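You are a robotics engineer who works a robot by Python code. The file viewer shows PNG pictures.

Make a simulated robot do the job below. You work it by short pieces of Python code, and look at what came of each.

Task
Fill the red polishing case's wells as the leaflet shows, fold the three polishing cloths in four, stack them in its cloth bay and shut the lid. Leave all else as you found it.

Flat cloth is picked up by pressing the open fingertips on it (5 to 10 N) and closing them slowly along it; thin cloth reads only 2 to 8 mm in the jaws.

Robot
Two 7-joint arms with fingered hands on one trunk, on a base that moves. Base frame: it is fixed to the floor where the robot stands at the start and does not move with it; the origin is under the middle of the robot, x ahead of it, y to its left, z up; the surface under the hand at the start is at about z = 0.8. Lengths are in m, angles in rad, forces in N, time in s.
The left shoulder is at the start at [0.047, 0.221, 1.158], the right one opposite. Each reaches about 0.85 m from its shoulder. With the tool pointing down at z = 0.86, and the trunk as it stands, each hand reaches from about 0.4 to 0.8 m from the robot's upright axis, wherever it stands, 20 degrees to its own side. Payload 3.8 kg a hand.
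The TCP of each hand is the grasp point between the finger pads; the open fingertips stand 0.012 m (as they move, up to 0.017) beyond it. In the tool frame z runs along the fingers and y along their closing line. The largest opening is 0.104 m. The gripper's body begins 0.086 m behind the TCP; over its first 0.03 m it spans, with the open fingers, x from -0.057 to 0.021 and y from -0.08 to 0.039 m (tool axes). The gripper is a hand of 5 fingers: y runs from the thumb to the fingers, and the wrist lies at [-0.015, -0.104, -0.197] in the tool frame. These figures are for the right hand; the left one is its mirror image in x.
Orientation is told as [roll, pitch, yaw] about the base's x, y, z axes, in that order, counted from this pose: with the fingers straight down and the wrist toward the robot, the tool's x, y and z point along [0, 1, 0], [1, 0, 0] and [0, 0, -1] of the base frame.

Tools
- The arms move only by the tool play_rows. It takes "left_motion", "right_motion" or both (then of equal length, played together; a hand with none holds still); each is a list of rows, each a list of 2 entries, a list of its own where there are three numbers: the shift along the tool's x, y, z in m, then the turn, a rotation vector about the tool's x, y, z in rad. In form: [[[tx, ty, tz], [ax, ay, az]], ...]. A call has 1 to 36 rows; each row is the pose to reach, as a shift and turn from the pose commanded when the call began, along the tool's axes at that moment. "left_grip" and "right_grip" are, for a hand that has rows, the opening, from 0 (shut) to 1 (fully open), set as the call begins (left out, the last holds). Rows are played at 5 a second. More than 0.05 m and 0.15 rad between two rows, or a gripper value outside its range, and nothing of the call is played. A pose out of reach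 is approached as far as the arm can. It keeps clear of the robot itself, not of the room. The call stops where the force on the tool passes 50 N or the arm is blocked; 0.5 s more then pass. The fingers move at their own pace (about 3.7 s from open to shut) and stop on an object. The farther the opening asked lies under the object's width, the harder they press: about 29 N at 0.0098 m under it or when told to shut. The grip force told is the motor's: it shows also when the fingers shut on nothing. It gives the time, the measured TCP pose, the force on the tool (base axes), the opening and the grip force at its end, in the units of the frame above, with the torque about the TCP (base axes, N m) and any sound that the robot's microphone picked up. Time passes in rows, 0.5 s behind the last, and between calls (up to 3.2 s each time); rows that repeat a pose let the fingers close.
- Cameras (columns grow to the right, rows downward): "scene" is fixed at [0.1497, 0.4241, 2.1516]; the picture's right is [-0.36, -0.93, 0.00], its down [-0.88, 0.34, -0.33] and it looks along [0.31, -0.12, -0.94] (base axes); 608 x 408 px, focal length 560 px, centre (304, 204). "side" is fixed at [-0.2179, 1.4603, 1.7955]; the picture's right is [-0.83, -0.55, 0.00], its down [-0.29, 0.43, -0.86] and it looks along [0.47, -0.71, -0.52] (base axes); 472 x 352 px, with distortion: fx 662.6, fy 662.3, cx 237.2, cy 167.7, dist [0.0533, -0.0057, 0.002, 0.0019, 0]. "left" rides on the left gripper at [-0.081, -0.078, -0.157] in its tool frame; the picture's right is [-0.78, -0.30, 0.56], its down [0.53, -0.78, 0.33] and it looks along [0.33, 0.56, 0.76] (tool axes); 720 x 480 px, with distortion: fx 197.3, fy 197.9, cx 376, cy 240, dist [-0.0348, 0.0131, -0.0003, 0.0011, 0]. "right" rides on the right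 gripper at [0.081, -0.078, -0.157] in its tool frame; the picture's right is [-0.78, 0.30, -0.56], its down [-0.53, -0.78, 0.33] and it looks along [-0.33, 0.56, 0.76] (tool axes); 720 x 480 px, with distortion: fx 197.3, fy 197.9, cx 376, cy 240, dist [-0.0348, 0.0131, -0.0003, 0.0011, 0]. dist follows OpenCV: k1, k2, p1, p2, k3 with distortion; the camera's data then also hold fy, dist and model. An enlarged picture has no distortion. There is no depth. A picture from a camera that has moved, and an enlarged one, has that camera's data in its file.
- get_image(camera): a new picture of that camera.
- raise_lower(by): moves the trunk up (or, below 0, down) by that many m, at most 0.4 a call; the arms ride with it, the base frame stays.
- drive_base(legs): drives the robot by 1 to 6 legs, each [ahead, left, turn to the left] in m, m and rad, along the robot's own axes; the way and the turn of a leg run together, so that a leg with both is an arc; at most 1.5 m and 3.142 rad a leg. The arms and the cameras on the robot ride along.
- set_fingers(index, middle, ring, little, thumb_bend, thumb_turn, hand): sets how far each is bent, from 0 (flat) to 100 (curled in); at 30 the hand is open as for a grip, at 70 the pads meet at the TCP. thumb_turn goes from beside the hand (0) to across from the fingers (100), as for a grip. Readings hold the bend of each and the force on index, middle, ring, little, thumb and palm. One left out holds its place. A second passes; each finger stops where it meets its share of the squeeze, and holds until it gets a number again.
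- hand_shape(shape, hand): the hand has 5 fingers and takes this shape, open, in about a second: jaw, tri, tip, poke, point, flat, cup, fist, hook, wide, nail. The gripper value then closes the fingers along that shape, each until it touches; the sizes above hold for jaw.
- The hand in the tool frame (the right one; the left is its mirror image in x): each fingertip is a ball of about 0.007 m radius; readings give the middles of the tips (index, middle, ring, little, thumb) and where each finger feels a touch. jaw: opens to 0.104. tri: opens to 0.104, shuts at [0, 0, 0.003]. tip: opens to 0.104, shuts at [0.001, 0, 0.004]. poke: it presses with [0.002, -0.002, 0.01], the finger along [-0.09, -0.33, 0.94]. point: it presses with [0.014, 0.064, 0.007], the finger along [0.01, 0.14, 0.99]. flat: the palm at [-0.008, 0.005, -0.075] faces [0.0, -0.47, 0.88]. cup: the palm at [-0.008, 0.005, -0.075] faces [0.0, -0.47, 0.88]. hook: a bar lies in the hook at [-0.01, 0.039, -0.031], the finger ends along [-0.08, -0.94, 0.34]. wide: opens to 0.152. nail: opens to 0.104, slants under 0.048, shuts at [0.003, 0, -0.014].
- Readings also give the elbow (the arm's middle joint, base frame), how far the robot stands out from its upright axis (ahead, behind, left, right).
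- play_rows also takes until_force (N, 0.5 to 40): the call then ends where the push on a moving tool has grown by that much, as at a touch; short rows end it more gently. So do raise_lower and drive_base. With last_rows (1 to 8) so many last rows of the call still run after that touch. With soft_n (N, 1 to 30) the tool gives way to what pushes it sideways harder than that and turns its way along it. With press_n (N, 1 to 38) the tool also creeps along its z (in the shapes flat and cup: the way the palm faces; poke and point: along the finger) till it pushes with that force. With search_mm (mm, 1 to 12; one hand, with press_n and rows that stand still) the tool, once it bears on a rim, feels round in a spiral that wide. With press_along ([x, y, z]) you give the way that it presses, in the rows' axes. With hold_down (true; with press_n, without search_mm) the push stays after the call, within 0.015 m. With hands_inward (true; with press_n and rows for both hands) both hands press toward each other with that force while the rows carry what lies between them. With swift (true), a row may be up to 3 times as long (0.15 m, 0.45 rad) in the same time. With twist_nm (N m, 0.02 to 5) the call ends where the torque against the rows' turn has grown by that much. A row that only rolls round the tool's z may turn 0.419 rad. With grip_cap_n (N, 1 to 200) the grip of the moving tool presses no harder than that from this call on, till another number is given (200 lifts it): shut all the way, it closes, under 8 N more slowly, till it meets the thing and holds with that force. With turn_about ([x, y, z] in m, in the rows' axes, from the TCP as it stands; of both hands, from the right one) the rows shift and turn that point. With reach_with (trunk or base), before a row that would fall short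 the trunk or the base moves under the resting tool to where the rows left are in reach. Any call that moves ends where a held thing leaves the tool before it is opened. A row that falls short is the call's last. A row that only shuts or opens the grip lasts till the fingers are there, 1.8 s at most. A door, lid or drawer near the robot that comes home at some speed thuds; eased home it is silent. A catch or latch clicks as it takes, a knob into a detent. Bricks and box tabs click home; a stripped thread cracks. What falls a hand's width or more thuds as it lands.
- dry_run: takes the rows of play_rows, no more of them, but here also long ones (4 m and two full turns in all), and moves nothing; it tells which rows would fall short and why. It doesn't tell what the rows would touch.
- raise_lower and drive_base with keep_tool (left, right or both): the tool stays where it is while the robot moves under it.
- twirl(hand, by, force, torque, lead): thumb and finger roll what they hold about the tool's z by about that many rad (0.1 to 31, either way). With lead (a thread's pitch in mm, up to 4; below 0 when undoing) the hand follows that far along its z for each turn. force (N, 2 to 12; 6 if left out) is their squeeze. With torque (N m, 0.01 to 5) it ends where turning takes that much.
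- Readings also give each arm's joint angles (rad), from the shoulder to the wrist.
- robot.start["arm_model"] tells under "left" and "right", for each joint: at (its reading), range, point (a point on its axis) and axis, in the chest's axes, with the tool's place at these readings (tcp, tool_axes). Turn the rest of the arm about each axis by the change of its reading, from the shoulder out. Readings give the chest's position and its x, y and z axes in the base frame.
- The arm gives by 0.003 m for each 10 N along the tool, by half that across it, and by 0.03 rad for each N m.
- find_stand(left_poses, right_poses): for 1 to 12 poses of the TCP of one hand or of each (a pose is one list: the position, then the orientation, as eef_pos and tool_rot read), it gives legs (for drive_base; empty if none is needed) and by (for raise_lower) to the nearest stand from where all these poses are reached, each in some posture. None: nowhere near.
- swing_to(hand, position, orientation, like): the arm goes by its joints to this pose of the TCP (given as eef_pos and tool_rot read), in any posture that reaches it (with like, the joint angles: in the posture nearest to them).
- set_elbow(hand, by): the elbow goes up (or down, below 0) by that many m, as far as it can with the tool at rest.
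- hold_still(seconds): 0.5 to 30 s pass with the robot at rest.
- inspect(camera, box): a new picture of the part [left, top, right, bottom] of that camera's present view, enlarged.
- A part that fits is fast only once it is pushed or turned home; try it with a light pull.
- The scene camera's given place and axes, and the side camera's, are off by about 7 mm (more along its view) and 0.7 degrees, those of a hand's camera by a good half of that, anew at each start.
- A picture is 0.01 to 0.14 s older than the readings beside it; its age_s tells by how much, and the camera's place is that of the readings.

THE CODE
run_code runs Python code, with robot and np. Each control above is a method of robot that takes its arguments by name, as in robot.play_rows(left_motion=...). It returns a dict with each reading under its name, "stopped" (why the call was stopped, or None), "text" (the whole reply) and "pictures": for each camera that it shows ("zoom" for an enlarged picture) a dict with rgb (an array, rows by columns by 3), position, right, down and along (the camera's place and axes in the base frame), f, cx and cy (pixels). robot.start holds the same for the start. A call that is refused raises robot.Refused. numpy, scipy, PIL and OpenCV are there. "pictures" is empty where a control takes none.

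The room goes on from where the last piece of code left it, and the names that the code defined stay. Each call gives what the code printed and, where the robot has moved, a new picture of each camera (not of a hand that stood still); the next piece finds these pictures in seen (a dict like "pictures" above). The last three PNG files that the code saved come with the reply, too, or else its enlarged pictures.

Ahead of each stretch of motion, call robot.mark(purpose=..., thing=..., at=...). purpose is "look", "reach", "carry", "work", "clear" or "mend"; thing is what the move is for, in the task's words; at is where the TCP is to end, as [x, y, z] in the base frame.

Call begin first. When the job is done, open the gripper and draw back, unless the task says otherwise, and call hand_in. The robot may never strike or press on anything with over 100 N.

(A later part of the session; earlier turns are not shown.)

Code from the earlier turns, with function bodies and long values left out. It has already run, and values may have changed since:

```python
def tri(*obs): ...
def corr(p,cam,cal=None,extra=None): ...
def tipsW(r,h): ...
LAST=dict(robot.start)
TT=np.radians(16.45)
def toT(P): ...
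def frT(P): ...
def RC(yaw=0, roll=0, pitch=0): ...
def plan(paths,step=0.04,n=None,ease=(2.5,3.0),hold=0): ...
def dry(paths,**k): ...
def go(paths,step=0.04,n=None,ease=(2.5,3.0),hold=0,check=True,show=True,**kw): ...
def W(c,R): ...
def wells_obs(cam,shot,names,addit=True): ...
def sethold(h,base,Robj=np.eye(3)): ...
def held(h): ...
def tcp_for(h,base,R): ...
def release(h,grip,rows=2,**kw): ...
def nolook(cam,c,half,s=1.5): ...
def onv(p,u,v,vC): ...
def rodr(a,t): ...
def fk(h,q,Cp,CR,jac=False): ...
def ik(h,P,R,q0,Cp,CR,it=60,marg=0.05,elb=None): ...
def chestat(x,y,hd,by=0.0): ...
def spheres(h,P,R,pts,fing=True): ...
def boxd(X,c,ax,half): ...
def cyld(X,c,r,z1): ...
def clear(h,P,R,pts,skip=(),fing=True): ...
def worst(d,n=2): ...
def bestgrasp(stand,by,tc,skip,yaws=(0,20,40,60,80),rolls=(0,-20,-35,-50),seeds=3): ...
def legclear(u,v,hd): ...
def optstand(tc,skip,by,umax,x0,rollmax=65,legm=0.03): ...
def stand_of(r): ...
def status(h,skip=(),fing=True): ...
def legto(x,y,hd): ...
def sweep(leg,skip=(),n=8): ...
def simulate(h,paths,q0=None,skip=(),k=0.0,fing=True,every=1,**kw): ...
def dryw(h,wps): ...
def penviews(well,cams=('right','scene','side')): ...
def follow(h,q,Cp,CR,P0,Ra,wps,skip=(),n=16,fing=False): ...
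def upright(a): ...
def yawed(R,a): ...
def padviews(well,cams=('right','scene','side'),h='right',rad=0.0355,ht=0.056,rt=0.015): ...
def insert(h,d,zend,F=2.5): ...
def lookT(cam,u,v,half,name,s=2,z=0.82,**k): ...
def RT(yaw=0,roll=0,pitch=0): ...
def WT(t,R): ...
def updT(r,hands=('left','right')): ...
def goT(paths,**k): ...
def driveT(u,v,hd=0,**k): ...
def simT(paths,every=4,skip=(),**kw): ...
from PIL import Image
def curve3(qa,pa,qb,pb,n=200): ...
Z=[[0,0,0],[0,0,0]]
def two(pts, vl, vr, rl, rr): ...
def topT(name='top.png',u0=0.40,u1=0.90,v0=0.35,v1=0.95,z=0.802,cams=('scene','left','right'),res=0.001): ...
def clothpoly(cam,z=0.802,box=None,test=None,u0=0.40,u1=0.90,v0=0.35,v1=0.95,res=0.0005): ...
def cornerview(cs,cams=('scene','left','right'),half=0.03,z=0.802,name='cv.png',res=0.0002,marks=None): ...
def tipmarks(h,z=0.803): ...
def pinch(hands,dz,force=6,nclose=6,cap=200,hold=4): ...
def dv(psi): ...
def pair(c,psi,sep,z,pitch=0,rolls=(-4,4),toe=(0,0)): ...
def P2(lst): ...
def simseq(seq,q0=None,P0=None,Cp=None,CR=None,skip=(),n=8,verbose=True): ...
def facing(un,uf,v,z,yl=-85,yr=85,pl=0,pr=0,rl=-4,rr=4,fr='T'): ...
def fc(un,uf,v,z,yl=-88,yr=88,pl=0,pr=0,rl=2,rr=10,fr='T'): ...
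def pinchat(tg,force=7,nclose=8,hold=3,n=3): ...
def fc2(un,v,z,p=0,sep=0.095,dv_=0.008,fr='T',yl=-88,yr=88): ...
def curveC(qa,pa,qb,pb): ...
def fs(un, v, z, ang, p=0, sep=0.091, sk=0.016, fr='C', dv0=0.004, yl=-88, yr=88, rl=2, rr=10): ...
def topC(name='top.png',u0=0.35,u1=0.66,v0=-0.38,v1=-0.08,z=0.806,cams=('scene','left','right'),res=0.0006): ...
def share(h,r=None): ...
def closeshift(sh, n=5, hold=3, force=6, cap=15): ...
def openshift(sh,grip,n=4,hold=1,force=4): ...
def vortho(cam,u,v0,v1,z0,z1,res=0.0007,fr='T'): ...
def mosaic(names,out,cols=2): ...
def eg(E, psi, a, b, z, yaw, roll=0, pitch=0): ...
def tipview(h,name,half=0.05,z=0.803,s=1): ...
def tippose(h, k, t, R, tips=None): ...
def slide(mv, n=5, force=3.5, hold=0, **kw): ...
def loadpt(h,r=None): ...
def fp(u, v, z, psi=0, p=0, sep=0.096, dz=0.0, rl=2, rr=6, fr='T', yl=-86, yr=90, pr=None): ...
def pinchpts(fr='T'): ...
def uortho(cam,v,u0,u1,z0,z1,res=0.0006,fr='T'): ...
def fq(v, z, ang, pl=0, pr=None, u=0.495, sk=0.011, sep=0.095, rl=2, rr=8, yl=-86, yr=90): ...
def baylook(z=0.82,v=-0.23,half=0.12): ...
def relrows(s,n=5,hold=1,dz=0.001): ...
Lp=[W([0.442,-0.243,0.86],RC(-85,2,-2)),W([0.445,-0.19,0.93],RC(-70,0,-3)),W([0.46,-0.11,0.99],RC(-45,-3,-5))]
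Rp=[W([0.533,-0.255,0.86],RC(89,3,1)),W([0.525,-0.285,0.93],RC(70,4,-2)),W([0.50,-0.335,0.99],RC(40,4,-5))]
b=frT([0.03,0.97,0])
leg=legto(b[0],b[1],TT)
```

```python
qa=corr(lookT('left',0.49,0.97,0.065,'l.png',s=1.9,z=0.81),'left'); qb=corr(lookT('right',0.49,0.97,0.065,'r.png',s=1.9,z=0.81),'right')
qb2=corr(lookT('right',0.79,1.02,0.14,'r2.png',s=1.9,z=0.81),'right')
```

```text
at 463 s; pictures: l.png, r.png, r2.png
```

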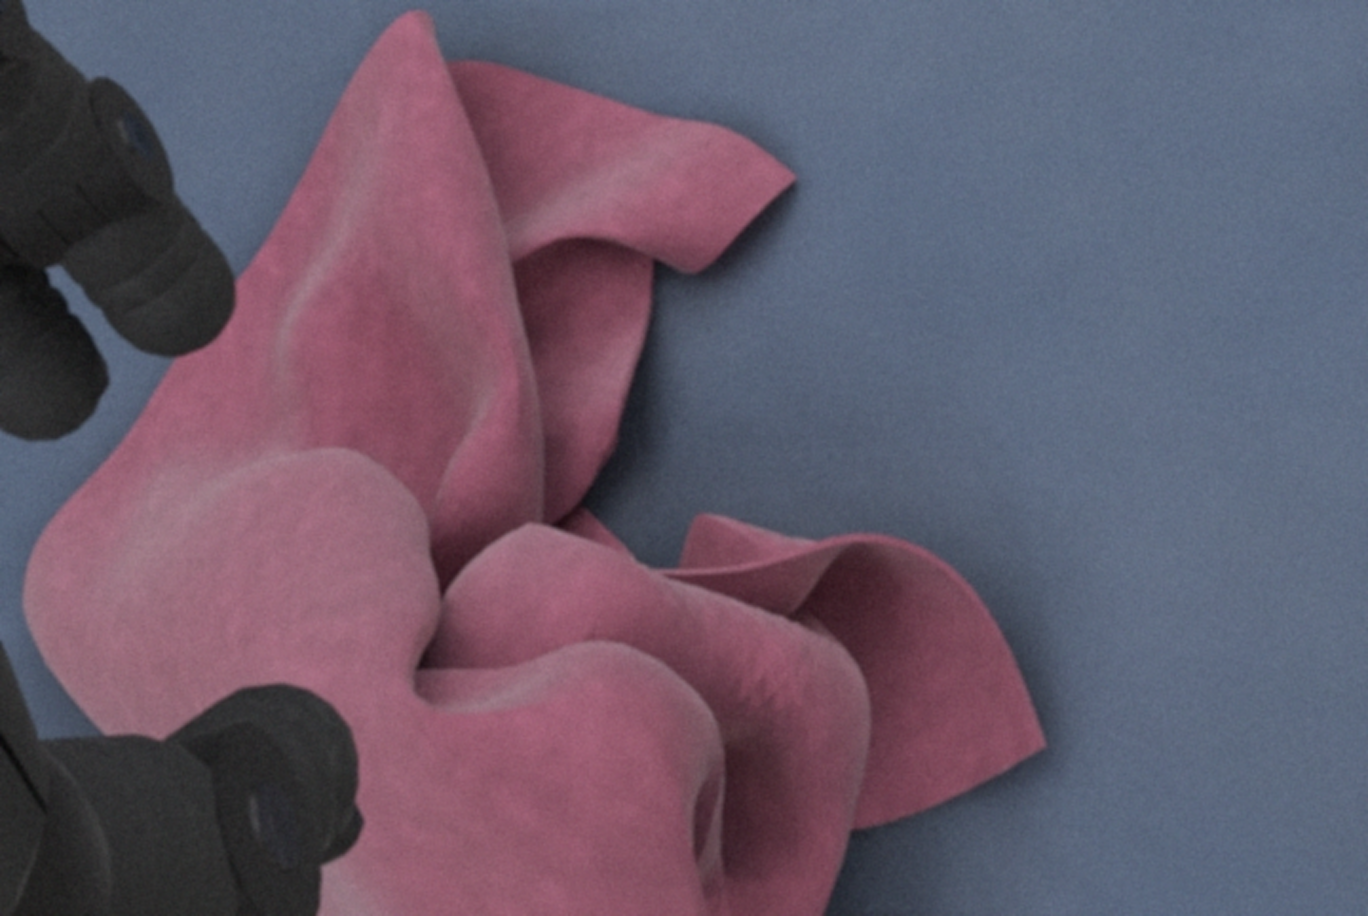

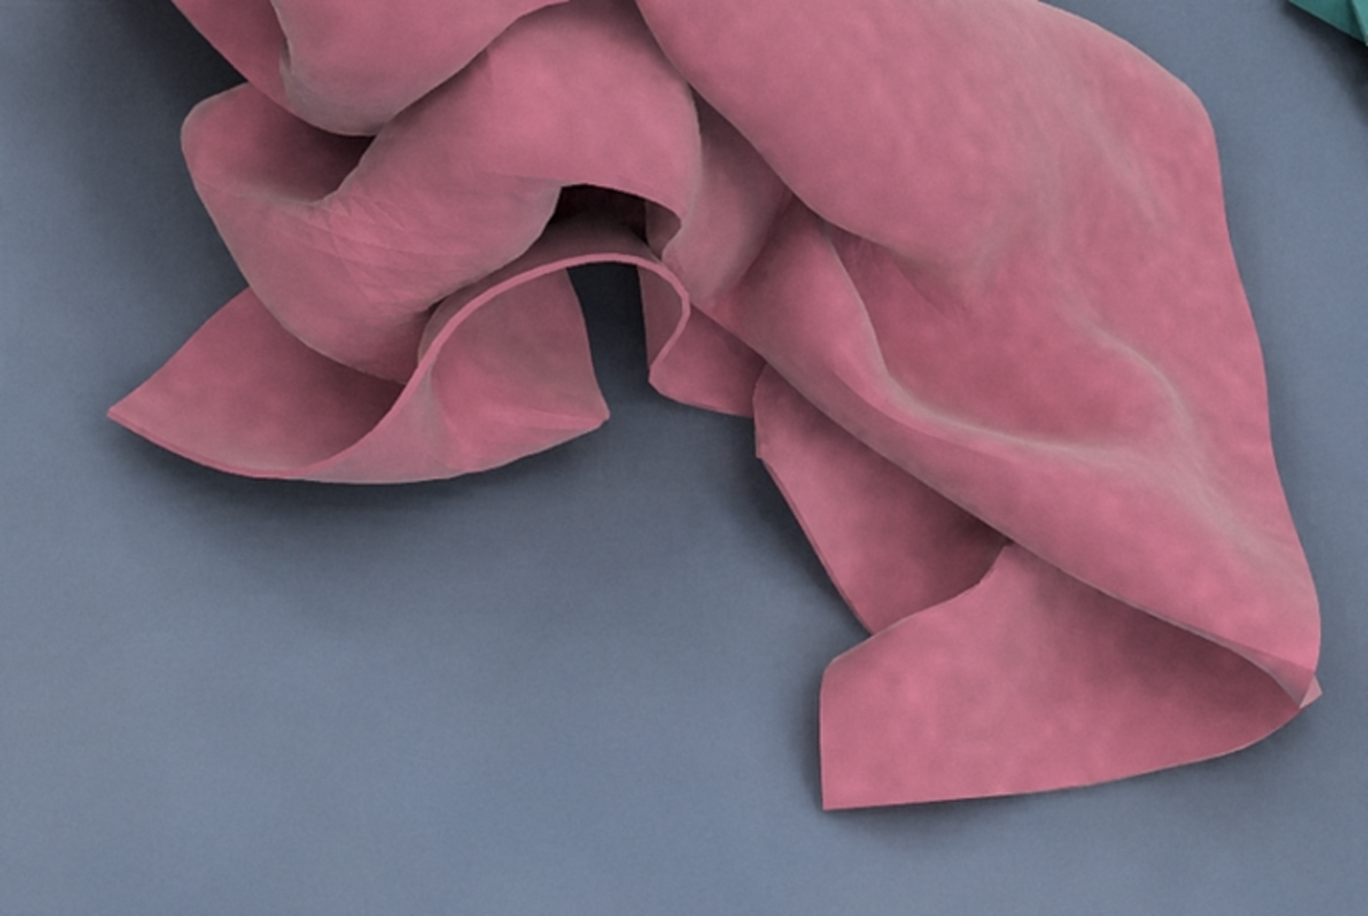

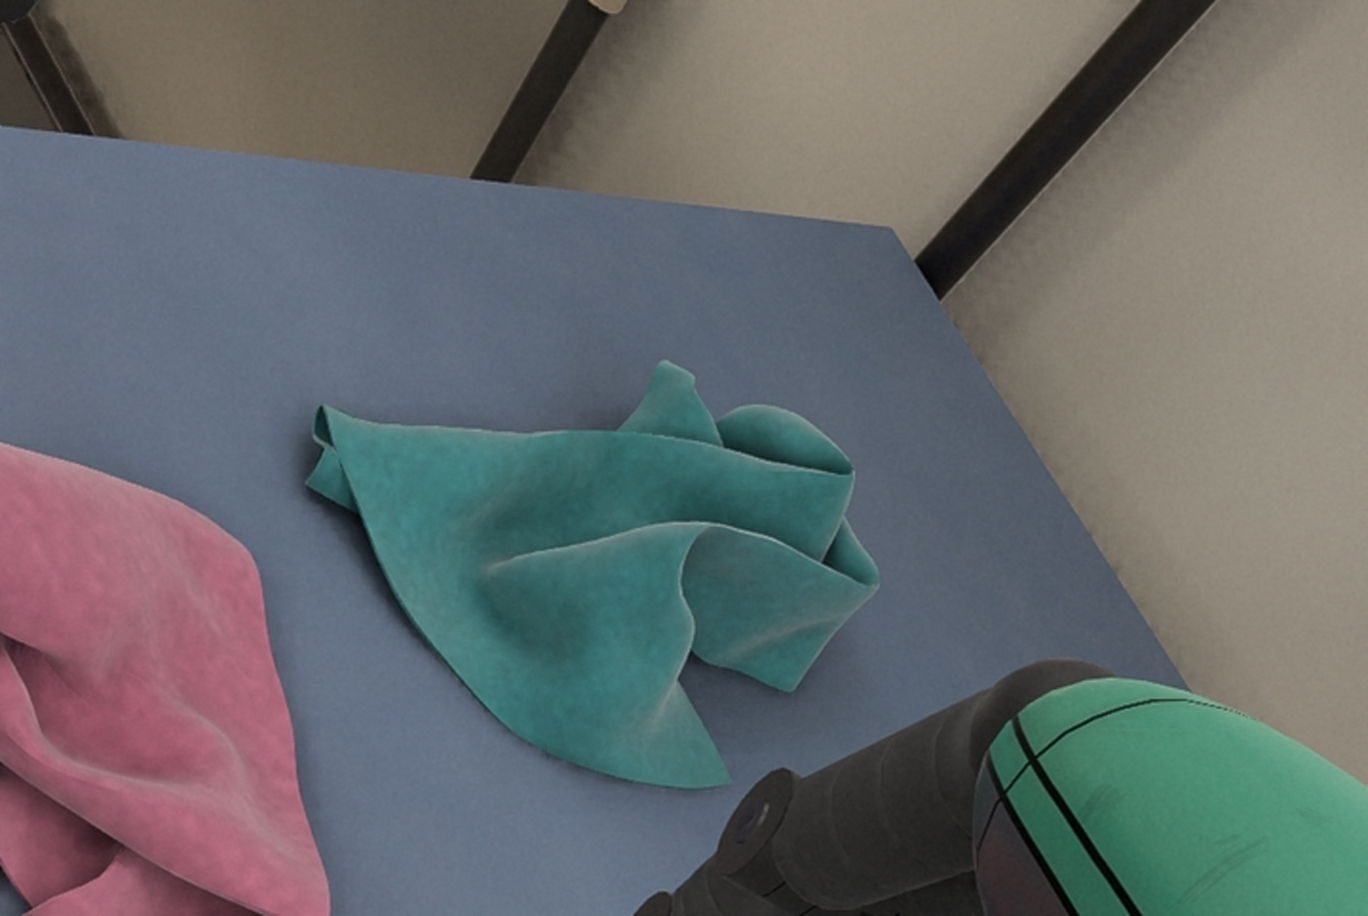

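```python
def T3(a,b,qa_=None,qb_=None):
    X,e=tri((qa_ or qa,*a),(qb_ or qb,*b)); return np.round(toT(X),4),round(float(e[0]),4)
print('A',T3((1045,745),(108,413))); print('B',T3((797,177),(823,810))); print('Afold',T3((700,515),(608,420))); print('Bbend',T3((697,273),(826,665))); print('far tip',T3((420,12),(1310,690)))
print('A hem to arch'); print(curve3(qa,[(1020,680),(985,605),(940,555),(880,535),(800,560),(720,572),(660,570)],qb,[(108,413),(180,452),(250,472),(320,470),(380,425),(420,365),(470,305),(540,268),(620,256),(670,275),(690,305),(652,375)]))
print('A other hem'); print(curve3(qa,[(1000,770),(930,805),(860,828)],qb,[(108,413),(160,375),(205,325),(250,290)]))
print('B side hem'); print(curve3(qa,[(755,145),(715,122),(650,112),(560,82),(480,62)],qb,[(823,810),(950,800),(1080,785),(1180,765),(1250,745),(1300,710)]))
print('B hem AB'); print(curve3(qa,[(745,228),(697,273),(650,257),(600,238),(550,243),(515,260)],qb,[(823,810),(820,730),(826,665),(870,635),(930,610),(980,585),(1005,548)]))
topT('top.png',0.39,0.61,0.87,1.09,res=0.0003,cams=('left','right'),z=0.805)
```

```text
A (array([0.4233, 0.9987, 0.8128]), 0.0015)
B (array([0.4908, 0.9133, 0.8078]), 0.0016)
Afold (array([0.483 , 0.9806, 0.819 ]), 0.0016)
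Bbend (array([0.5013, 0.9359, 0.8101]), 0.0009)
far tip (array([0.5656, 0.9005, 0.8313]), 0.0012)
A hem to arch
[[0.4254 0.9917 0.8208 0.    ]
 [0.4323 0.9828 0.8233 0.0001]
 [0.4399 0.9778 0.8261 0.    ]
 [0.4479 0.9782 0.8302 0.    ]
 [0.4577 0.9859 0.8329 0.0001]
 [0.4668 0.9922 0.8383 0.0001]
 [0.4753 0.9949 0.8402 0.    ]]
A other hem
[[0.4281 1.0036 0.8077 0.    ]
 [0.4373 1.0118 0.8046 0.    ]
 [0.4463 1.0188 0.8049 0.    ]]
B side hem
[[0.4964 0.9105 0.813  0.    ]
 [0.5046 0.9078 0.8146 0.    ]
 [0.5199 0.9061 0.8106 0.0001]
 [0.5409 0.9026 0.8106 0.    ]
 [0.5599 0.901  0.8112 0.    ]]
B hem AB
[[0.4975 0.9232 0.8032 0.    ]
 [0.5022 0.9346 0.8061 0.    ]
 [0.5073 0.9365 0.8156 0.0001]
 [0.5155 0.9364 0.8204 0.0001]
 [0.5256 0.9388 0.8191 0.0001]
 [0.5324 0.9429 0.8174 0.    ]]
at 463 s; pictures: top.png
```

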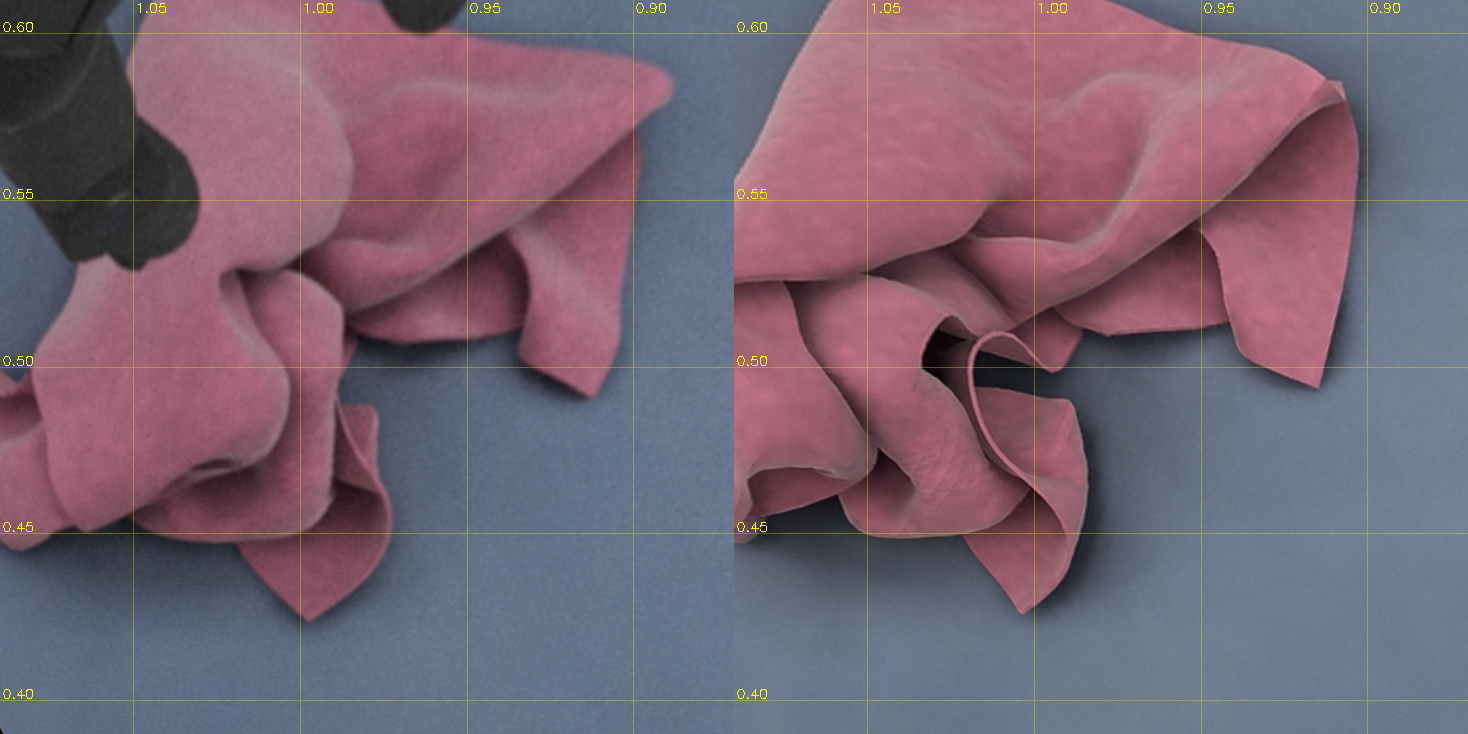

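```python
robot.mark(purpose='reach',thing='pink polishing cloth, near corner',at=frT([0.434,0.987,0.815]).tolist())
Lp=[WT([0.44,1.01,0.93],RT(5,-3,0)),WT([0.433,0.987,0.853],RT(45,-3,0))]
Rp=[WT([0.53,0.76,0.95],RT(15,4,-2)),WT([0.55,0.745,0.91],RT(0,4,0))]
simT({'left':Lp,'right':Rp}); print(dry({'left':Lp,'right':Rp}))
```

```text
sim rows 17 err 0.000 room (0.102, 'left', 16, 'table', 'hand') hands (0.038, 15, 'cam', 'cam') {'left': array([ 1.39,  0.24, -1.63,  1.91,  0.77, -2.01,  2.38]), 'right': array([ 0.96,  1.17, -0.88,  2.02,  0.91, -1.16,  0.83])}
every row is in reach (17 rows)
at 463 s; pictures: scene, side
```

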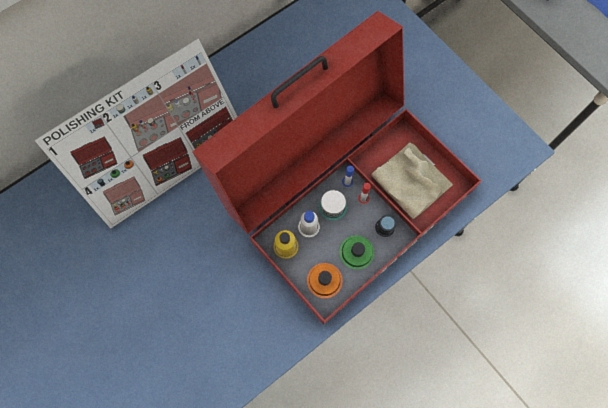

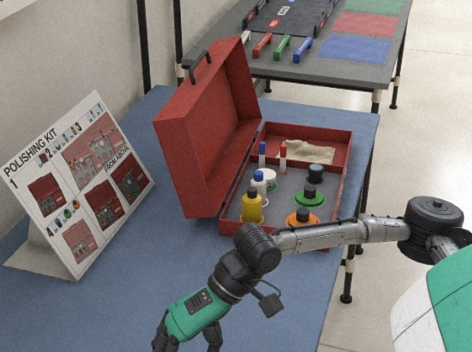

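```python
print([j['range'] for j in robot.start['arm_model']['left']['joints']] if 'joints' in robot.start['arm_model']['left'] else robot.start['arm_model']['left'])
Rp=[WT([0.53,0.75,0.96],RT(15,4,-2)),WT([0.56,0.73,0.92],RT(0,4,0))]
for rl,p in ((-3,0),(-6,3)):
    Lp=[WT([0.44,1.01,0.93],RT(5,-3,0)),WT([0.433,0.987,0.853],RT(45,rl,p)),WT([0.434,0.987,0.814],RT(45,rl,p))]
    simT({'left':Lp,'right':Rp}); print(dry({'left':Lp,'right':Rp}))
```

```text
{'at': [0.36879, 0.87738, 0.24923, 2.43927, 0.96726, -1.89839, 0.53267], 'range': [[-1.15192, 2.96706], [-0.40143, 2.56563], [-2.56563, 2.56563], [0.03491, 2.51327], [-2.86234, 2.86234], [-2.00713, 2.00713], [-3.00197, 3.00197]], 'point': [[0.0397, 0.152, 0.0002], [0.0397, 0.221, 0.0002], [0.0599, 0.2884, -0.052], [0.1317, 0.4503, -0.1583], [0.1932, 0.4176, -0.0743], [0.2743, 0.3094, 0.103], [0.3125, 0.3097, 0.0635]], 'axis': [[0.0, -1.0, -0.0001], [0.9327, 0.0, 0.3607], [-0.2306, -0.7691, 0.5961], [0.4989, -0.6194, -0.6062], [-0.3637, 0.4852, -0.7952], [-0.3646, -0.8597, -0.3578], [-0.6945, -0.0048, 0.7194]], 'slides': [False, False, False, False, False, False, False], 'tcp': [0.402, 0.2956, -0.0801], 'tool_axes': [[-0.0008, 1.0, 0.0059], [0.9926, 0.0001, 0.1217], [0.1217, 0.006, -0.9925]]}
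sim rows 18 err 0.000 room (0.063, 'left', 17, 'table', 'hand') hands (0.056, 13, 'cam', 'cam') {'left': array([ 1.32,  0.24, -1.68,  1.85,  0.69, -1.95,  2.38]), 'right': array([ 0.98,  1.17, -0.87,  1.97,  0.96, -1.16,  0.77])}
every row is in reach (18 rows)
sim rows 18 err 0.000 room (0.061, 'left', 17, 'table', 'hand') hands (0.061, 13, 'cam', 'cam') {'left': array([ 1.22,  0.3 , -1.58,  1.9 ,  0.59, -1.94,  2.32]), 'right': array([ 0.98,  1.17, -0.87,  1.97,  0.96, -1.16,  0.77])}
every row is in reach (18 rows)
at 463 s; pictures: scene, side
```

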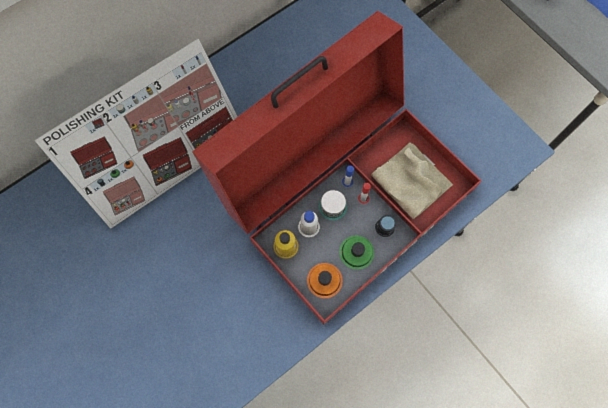

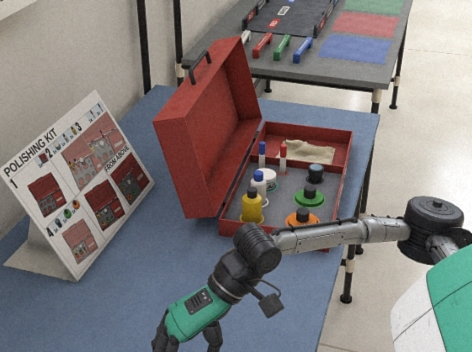

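```python
RA=RT(42,-5,-5)
Lp=[WT([0.44,1.01,0.93],RT(5,-4,-5)),WT([0.433,0.987,0.852],RA)]
simT({'left':Lp,'right':Rp})
goT({'left':Lp,'right':Rp},left_grip=0.2,right_grip=0.24)
tp=tipsW(LAST,'left')[[0,1,2,4]]; print(np.round(toT(tp),4))
mk=np.concatenate([tp*[1,1,0]+[0,0,z] for z in (0.803,0.824)])
qa=corr(lookT('left',0.44,0.99,0.04,'l.png',s=1.4,z=0.82,marks=mk),'left'); qb=corr(lookT('right',0.44,0.99,0.04,'r.png',s=1.4,z=0.83,marks=mk),'right')
```

```text
sim rows 16 err 0.000 room (0.1, 'left', 15, 'table', 'hand') hands (0.068, 14, 'cam', 'cam') {'left': array([ 1.43,  0.23, -1.71,  1.94,  0.71, -2.01,  2.41]), 'right': array([ 0.98,  1.17, -0.87,  1.97,  0.96, -1.16,  0.77])}
t=466.5 stopped=None
 left T[0.4332 0.9864 0.8522] rot[-4.8 -5.2 42.6] F[-0.2 -0.   0.4] w=0.0201 ff=0.1 [0.0, 0.0, 0.0, 0.0, 0.0, 0.1] elb[0.35 1.25 1.07] q[ 1.42  0.22 -1.71  1.94  0.71 -2.01  2.41]
 right T[0.5595 0.7289 0.9194] rot[ 4.1  0.  -0.2] F[-0.2  0.1  0.3] w=0.0241 ff=0.1 [0.0, 0.1, 0.1, 0.0, 0.0, 0.0] elb[0.19 0.51 1.08] q[ 0.97  1.17 -0.86  1.97  0.96 -1.16  0.78]
[[0.4504 0.9946 0.85  ]
 [0.4392 1.0072 0.8492]
 [0.4268 1.0192 0.8517]
 [0.4206 0.9743 0.8483]]
at 466 s; pictures: scene, right, left, side, l.png, r.png
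```

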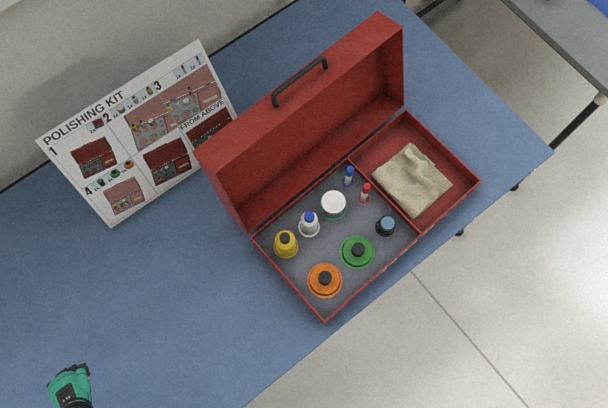

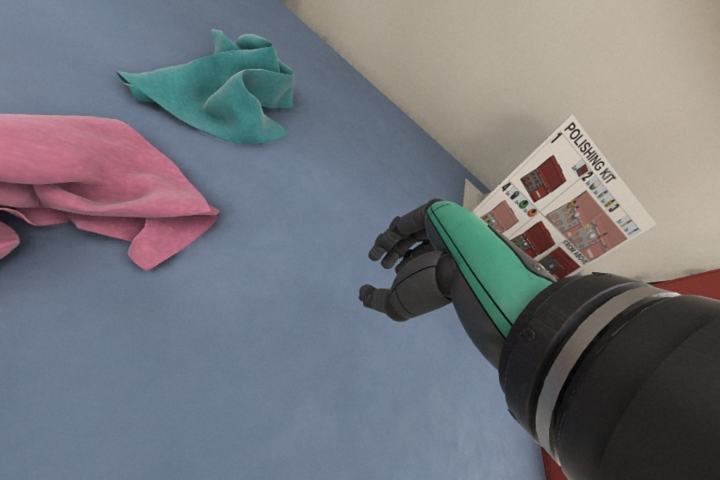

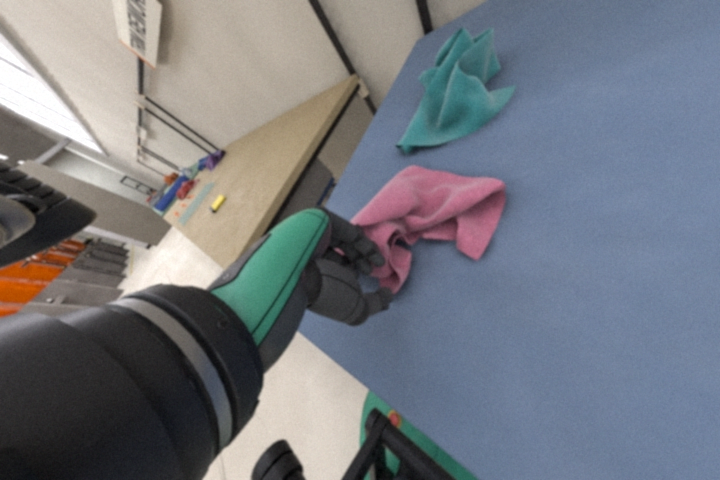

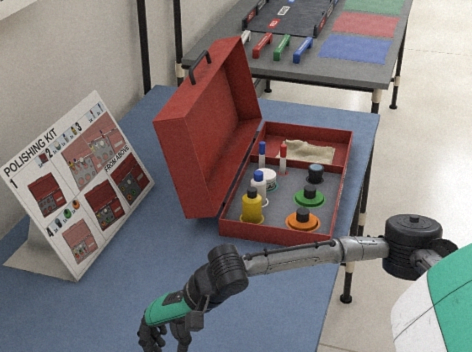

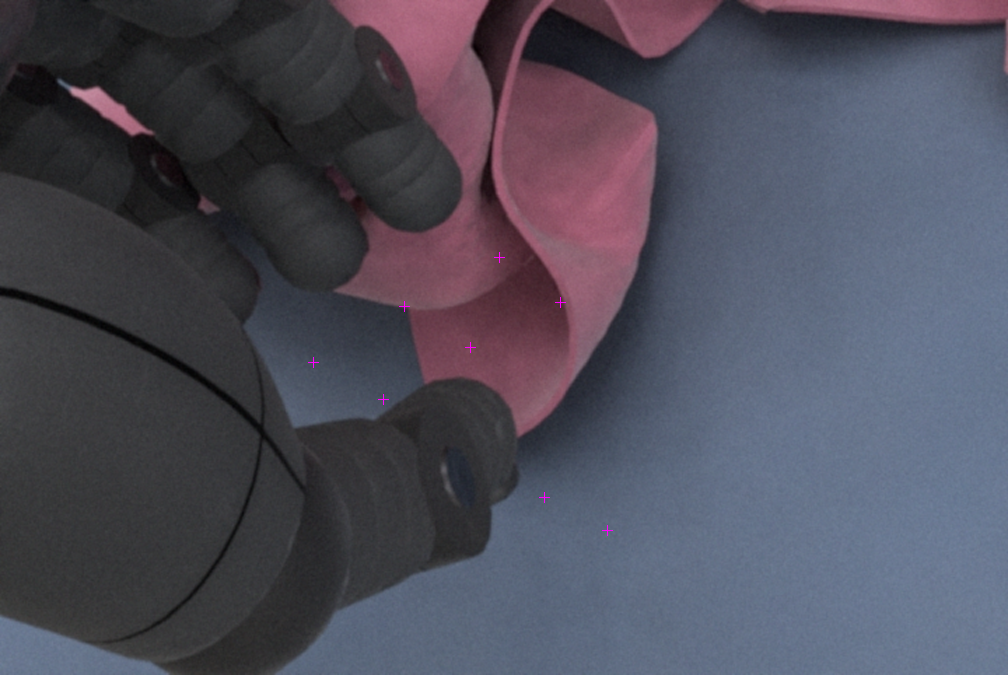

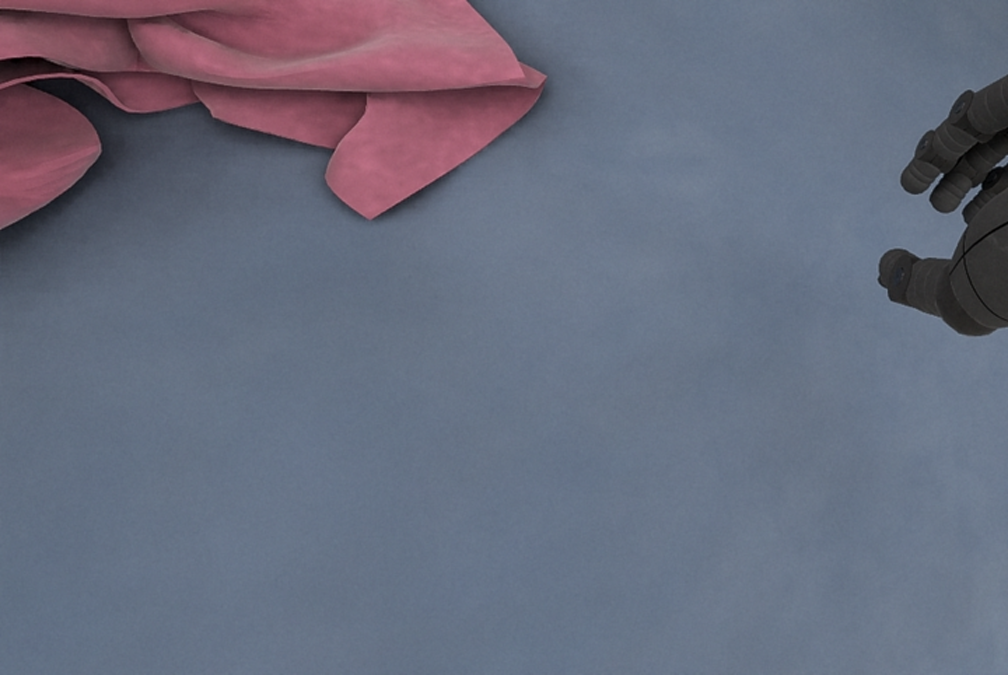

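```python
rows,_=plan({'left':[WT([0.4295,0.985,0.835],RA),WT([0.429,0.985,0.815],RA)]},n=5,hold=1,ease=(1.5,2.5))
updT(robot.play_rows(**rows),('left',))
lookT('left',0.435,0.985,0.035,'l0.png',s=1,z=0.815)
print(np.round(toT(tipsW(LAST,'left')),4))
```

```text
t=467.8 stopped=None
 left T[0.4285 0.9845 0.816 ] rot[-5.  -4.7 42.6] F[-0.3 -0.1  2.9] w=0.0205 ff=0.1 [0.1, 0.1, 0.0, 0.0, 2.4, 0.0] elb[0.35 1.25 1.07] q[ 1.42  0.2  -1.81  1.89  0.71 -1.93  2.48]
  * left_touch: [None, None, None, None, [0.0013, -0.0201, 0.0113]]
[[0.4458 0.9927 0.8137]
 [0.4346 1.0053 0.8128]
 [0.4222 1.0173 0.8153]
 [0.4129 1.03   0.8257]
 [0.416  0.9724 0.8123]]
at 468 s; pictures: scene, left, side, l0.png
```

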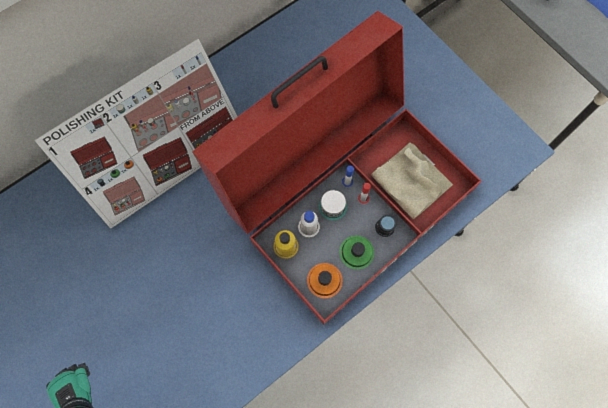

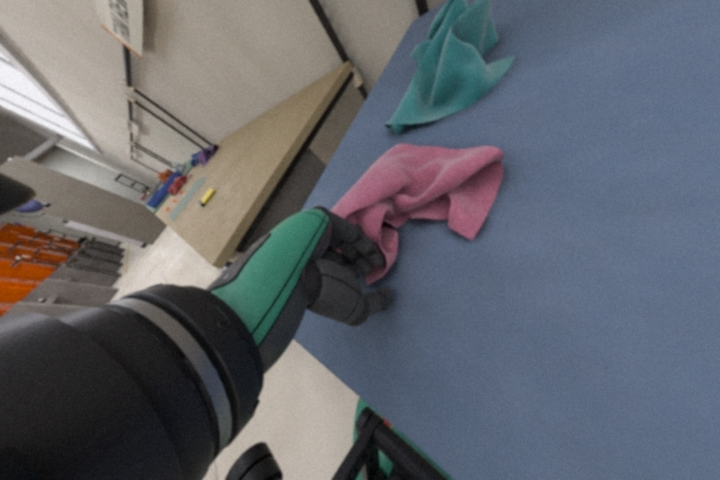

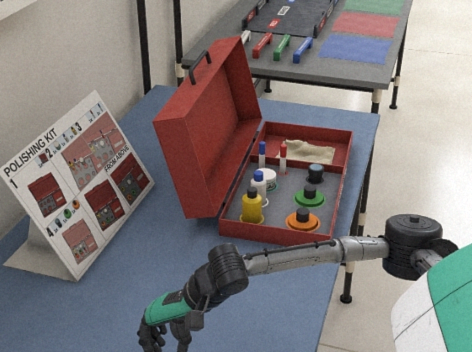

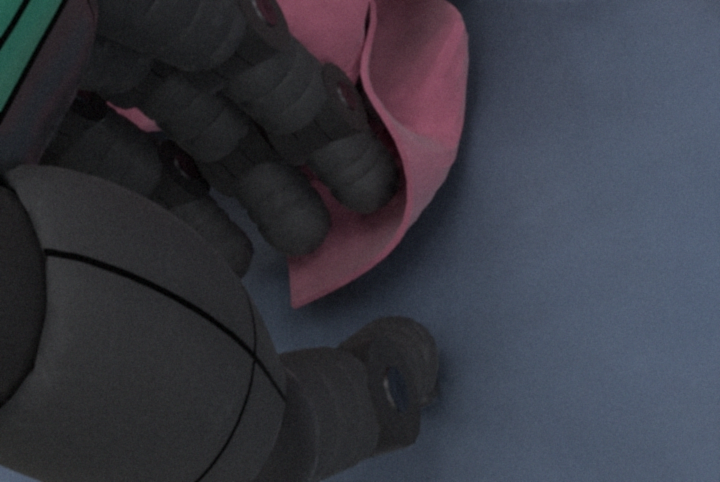

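```python
r=updT(robot.play_rows(left_motion=[Z]*6,left_grip=0.0,press_n=3.5,grip_cap_n=15),('left',)); print(r['left_fingertips'])
lookT('left',0.435,0.985,0.035,'l0.png',s=1,z=0.815)
```

```text
t=470.4 stopped=None
 left T[0.4284 0.9849 0.8173] rot[-4.9 -4.7 42.6] F[-0.2  0.2  4.7] w=0.0000 ff=15.0 [0.0, 0.1, 0.1, 0.0, 0.0, 0.1] elb[0.35 1.25 1.07] q[ 1.42  0.2  -1.8   1.9   0.71 -1.93  2.48]
  * left_mean force: [-0.34, 0.27, 3.74]
  * right_mean force: [-0.33, -0.08, 0.18]
[[-0.0028, 0.0019, 0.0038], [0.0106, 0.0016, 0.0043], [0.0279, -0.0007, 0.0014], [0.0433, 0.0027, -0.0121], [0.003, -0.0028, 0.0022]]
at 470 s; pictures: scene, left, side, l0.png
```

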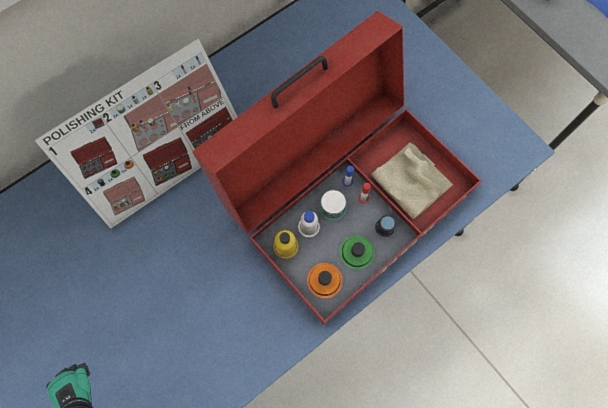

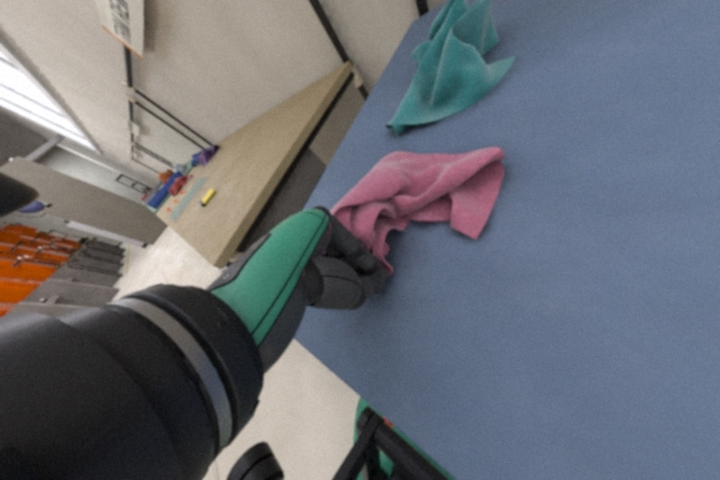

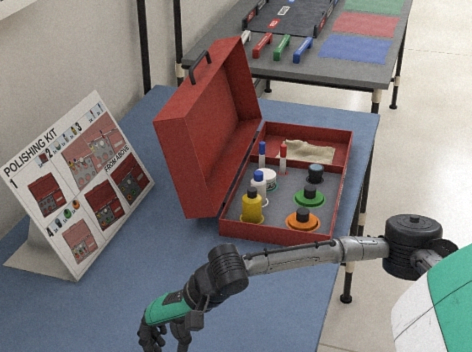

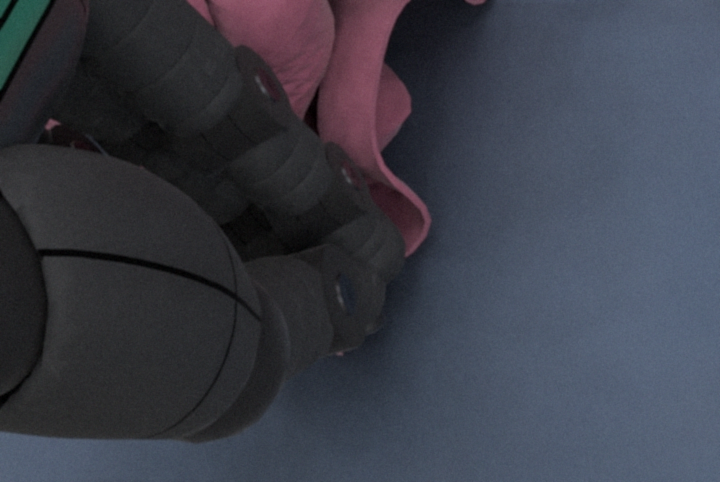

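```python
goT({'left':[WT([0.429,0.987,0.84],RA)]},n=3,hold=1)
print(LAST['left_fingertips'])
qa=corr(lookT('left',0.435,0.985,0.04,'l0.png',s=1.4,z=0.82),'left')
```

```text
t=471.4 stopped=None
 left T[0.429  0.9866 0.8386] rot[-5.2 -5.2 42. ] F[-0.2  0.1  0.1] w=0.0000 ff=15.1 [0.0, 0.1, 0.0, 0.0, 0.0, 0.0] elb[0.35 1.25 1.08] q[ 1.45  0.22 -1.77  1.94  0.72 -1.97  2.46]
[[-0.0028, 0.0019, 0.0038], [0.0106, 0.0016, 0.0043], [0.0279, -0.0007, 0.0014], [0.0433, 0.0027, -0.0121], [0.003, -0.0028, 0.0022]]
at 471 s; pictures: scene, left, side, l0.png
```

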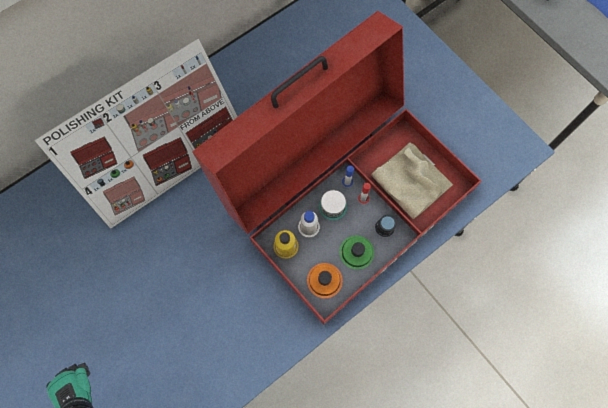

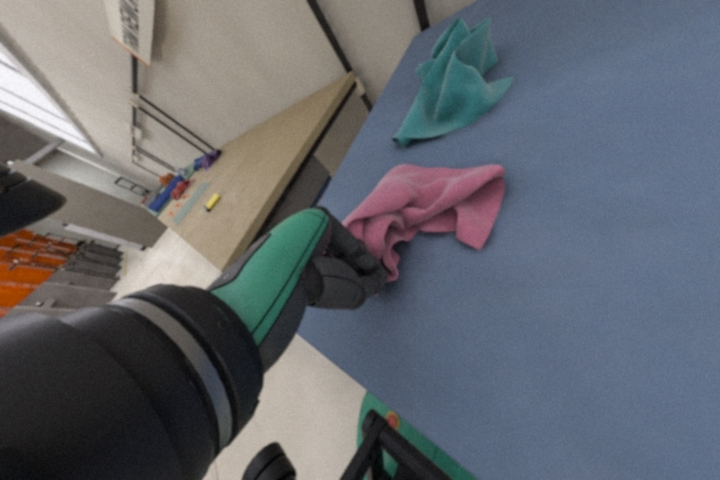

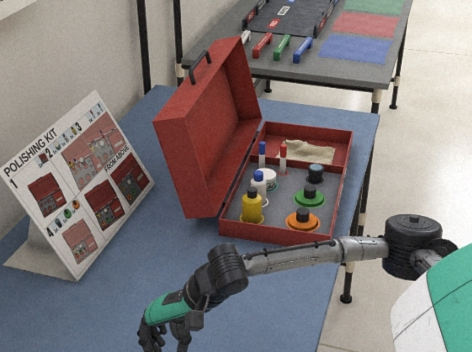

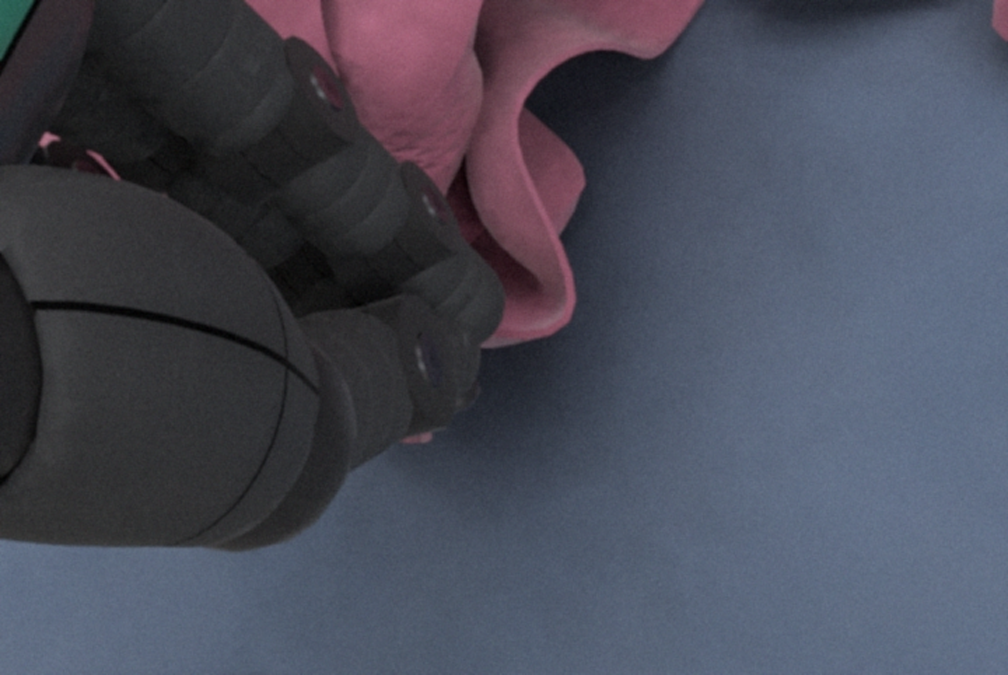

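```python
robot.mark(purpose='reach',thing='pink polishing cloth, right corner',at=frT([0.525,0.921,0.815]).tolist())
RB=RT(-12,3,0)
Lp=[WT([0.428,1.0,0.875],RT(36,-5,-5)),WT([0.425,1.08,0.91],RT(10,-5,-3)),WT([0.425,1.13,0.91],RT(-8,-5,0))]
Rp=[WT([0.555,0.76,0.915],RT(-2,4,0)),WT([0.535,0.86,0.89],RT(-8,4,0)),WT([0.523,0.918,0.848],RB)]
simT({'left':Lp,'right':Rp}); print(dry({'left':Lp,'right':Rp}))
```

```text
sim rows 11 err 0.000 room (0.094, 'left', 0, 'table', 'hand') hands (0.054, 2, 'cam', 'cam') {'left': array([ 1.74,  1.2 , -1.82,  2.47,  0.8 , -1.13,  1.35]), 'right': array([ 0.97,  0.63, -1.13,  1.99,  0.4 , -1.57,  1.35])}
every row is in reach (11 rows)
at 471 s; pictures: scene, side
```

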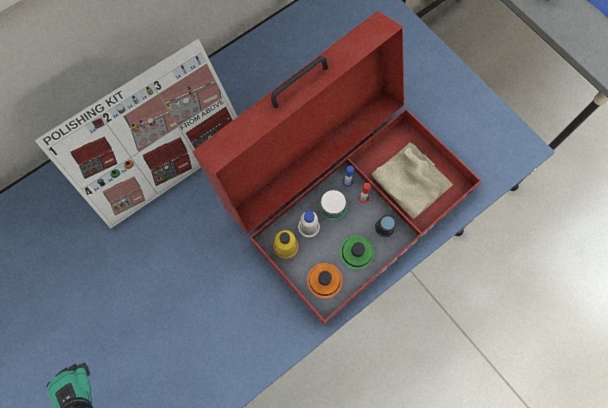

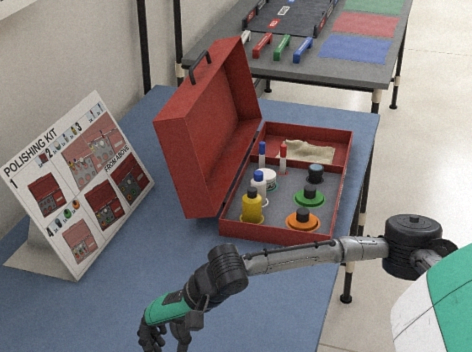

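```python
Lp=[WT([0.43,1.0,0.875],RT(36,-5,-5)),WT([0.445,1.08,0.905],RT(10,-5,-3)),WT([0.46,1.14,0.905],RT(-8,-5,0))]
simT({'left':Lp,'right':Rp})
goT({'left':Lp,'right':Rp},left_grip=0.3,right_grip=0.26)
tp=tipsW(LAST,'right')[[0,1,2,4]]; print(np.round(toT(tp),4))
mk=np.concatenate([tp*[1,1,0]+[0,0,z] for z in (0.805,)])
qb=corr(lookT('right',0.525,0.925,0.05,'r.png',s=1.4,z=0.815,marks=mk),'right')
topT('top.png',0.37,0.63,0.86,1.14,res=0.0004,cams=('left','right'),z=0.805)
```

```text
sim rows 11 err 0.000 room (0.094, 'left', 0, 'table', 'hand') hands (0.05, 3, 'cam', 'cam') {'left': array([ 1.74,  1.17, -1.82,  2.35,  0.84, -1.06,  1.28]), 'right': array([ 0.97,  0.63, -1.13,  1.99,  0.4 , -1.57,  1.35])}
t=474.1 stopped=None
 left T[0.4598 1.1412 0.9046] rot[-5.  -0.1 -7.7] F[-0.3  0.1  0.1] w=0.0312 ff=0.0 [0.0, 0.0, 0.0, 0.1, 0.0, 0.0] elb[0.21 1.48 1.16] q[ 1.76  1.17 -1.84  2.35  0.84 -1.06  1.29]
 right T[0.5222 0.9182 0.8479] rot[  2.9  -0.1 -11.9] F[-0.3  0.1  0.2] w=0.0258 ff=0.0 [0.0, 0.1, 0.0, 0.0, 0.1, 0.1] elb[0.27 0.62 1.  ] q[ 0.97  0.63 -1.13  2.    0.4  -1.57  1.35]
[[0.5436 0.9201 0.8439]
 [0.5407 0.9027 0.8435]
 [0.5369 0.8867 0.8456]
 [0.5011 0.9229 0.845 ]]
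at 474 s; pictures: scene, right, left, side, r.png, top.png
```

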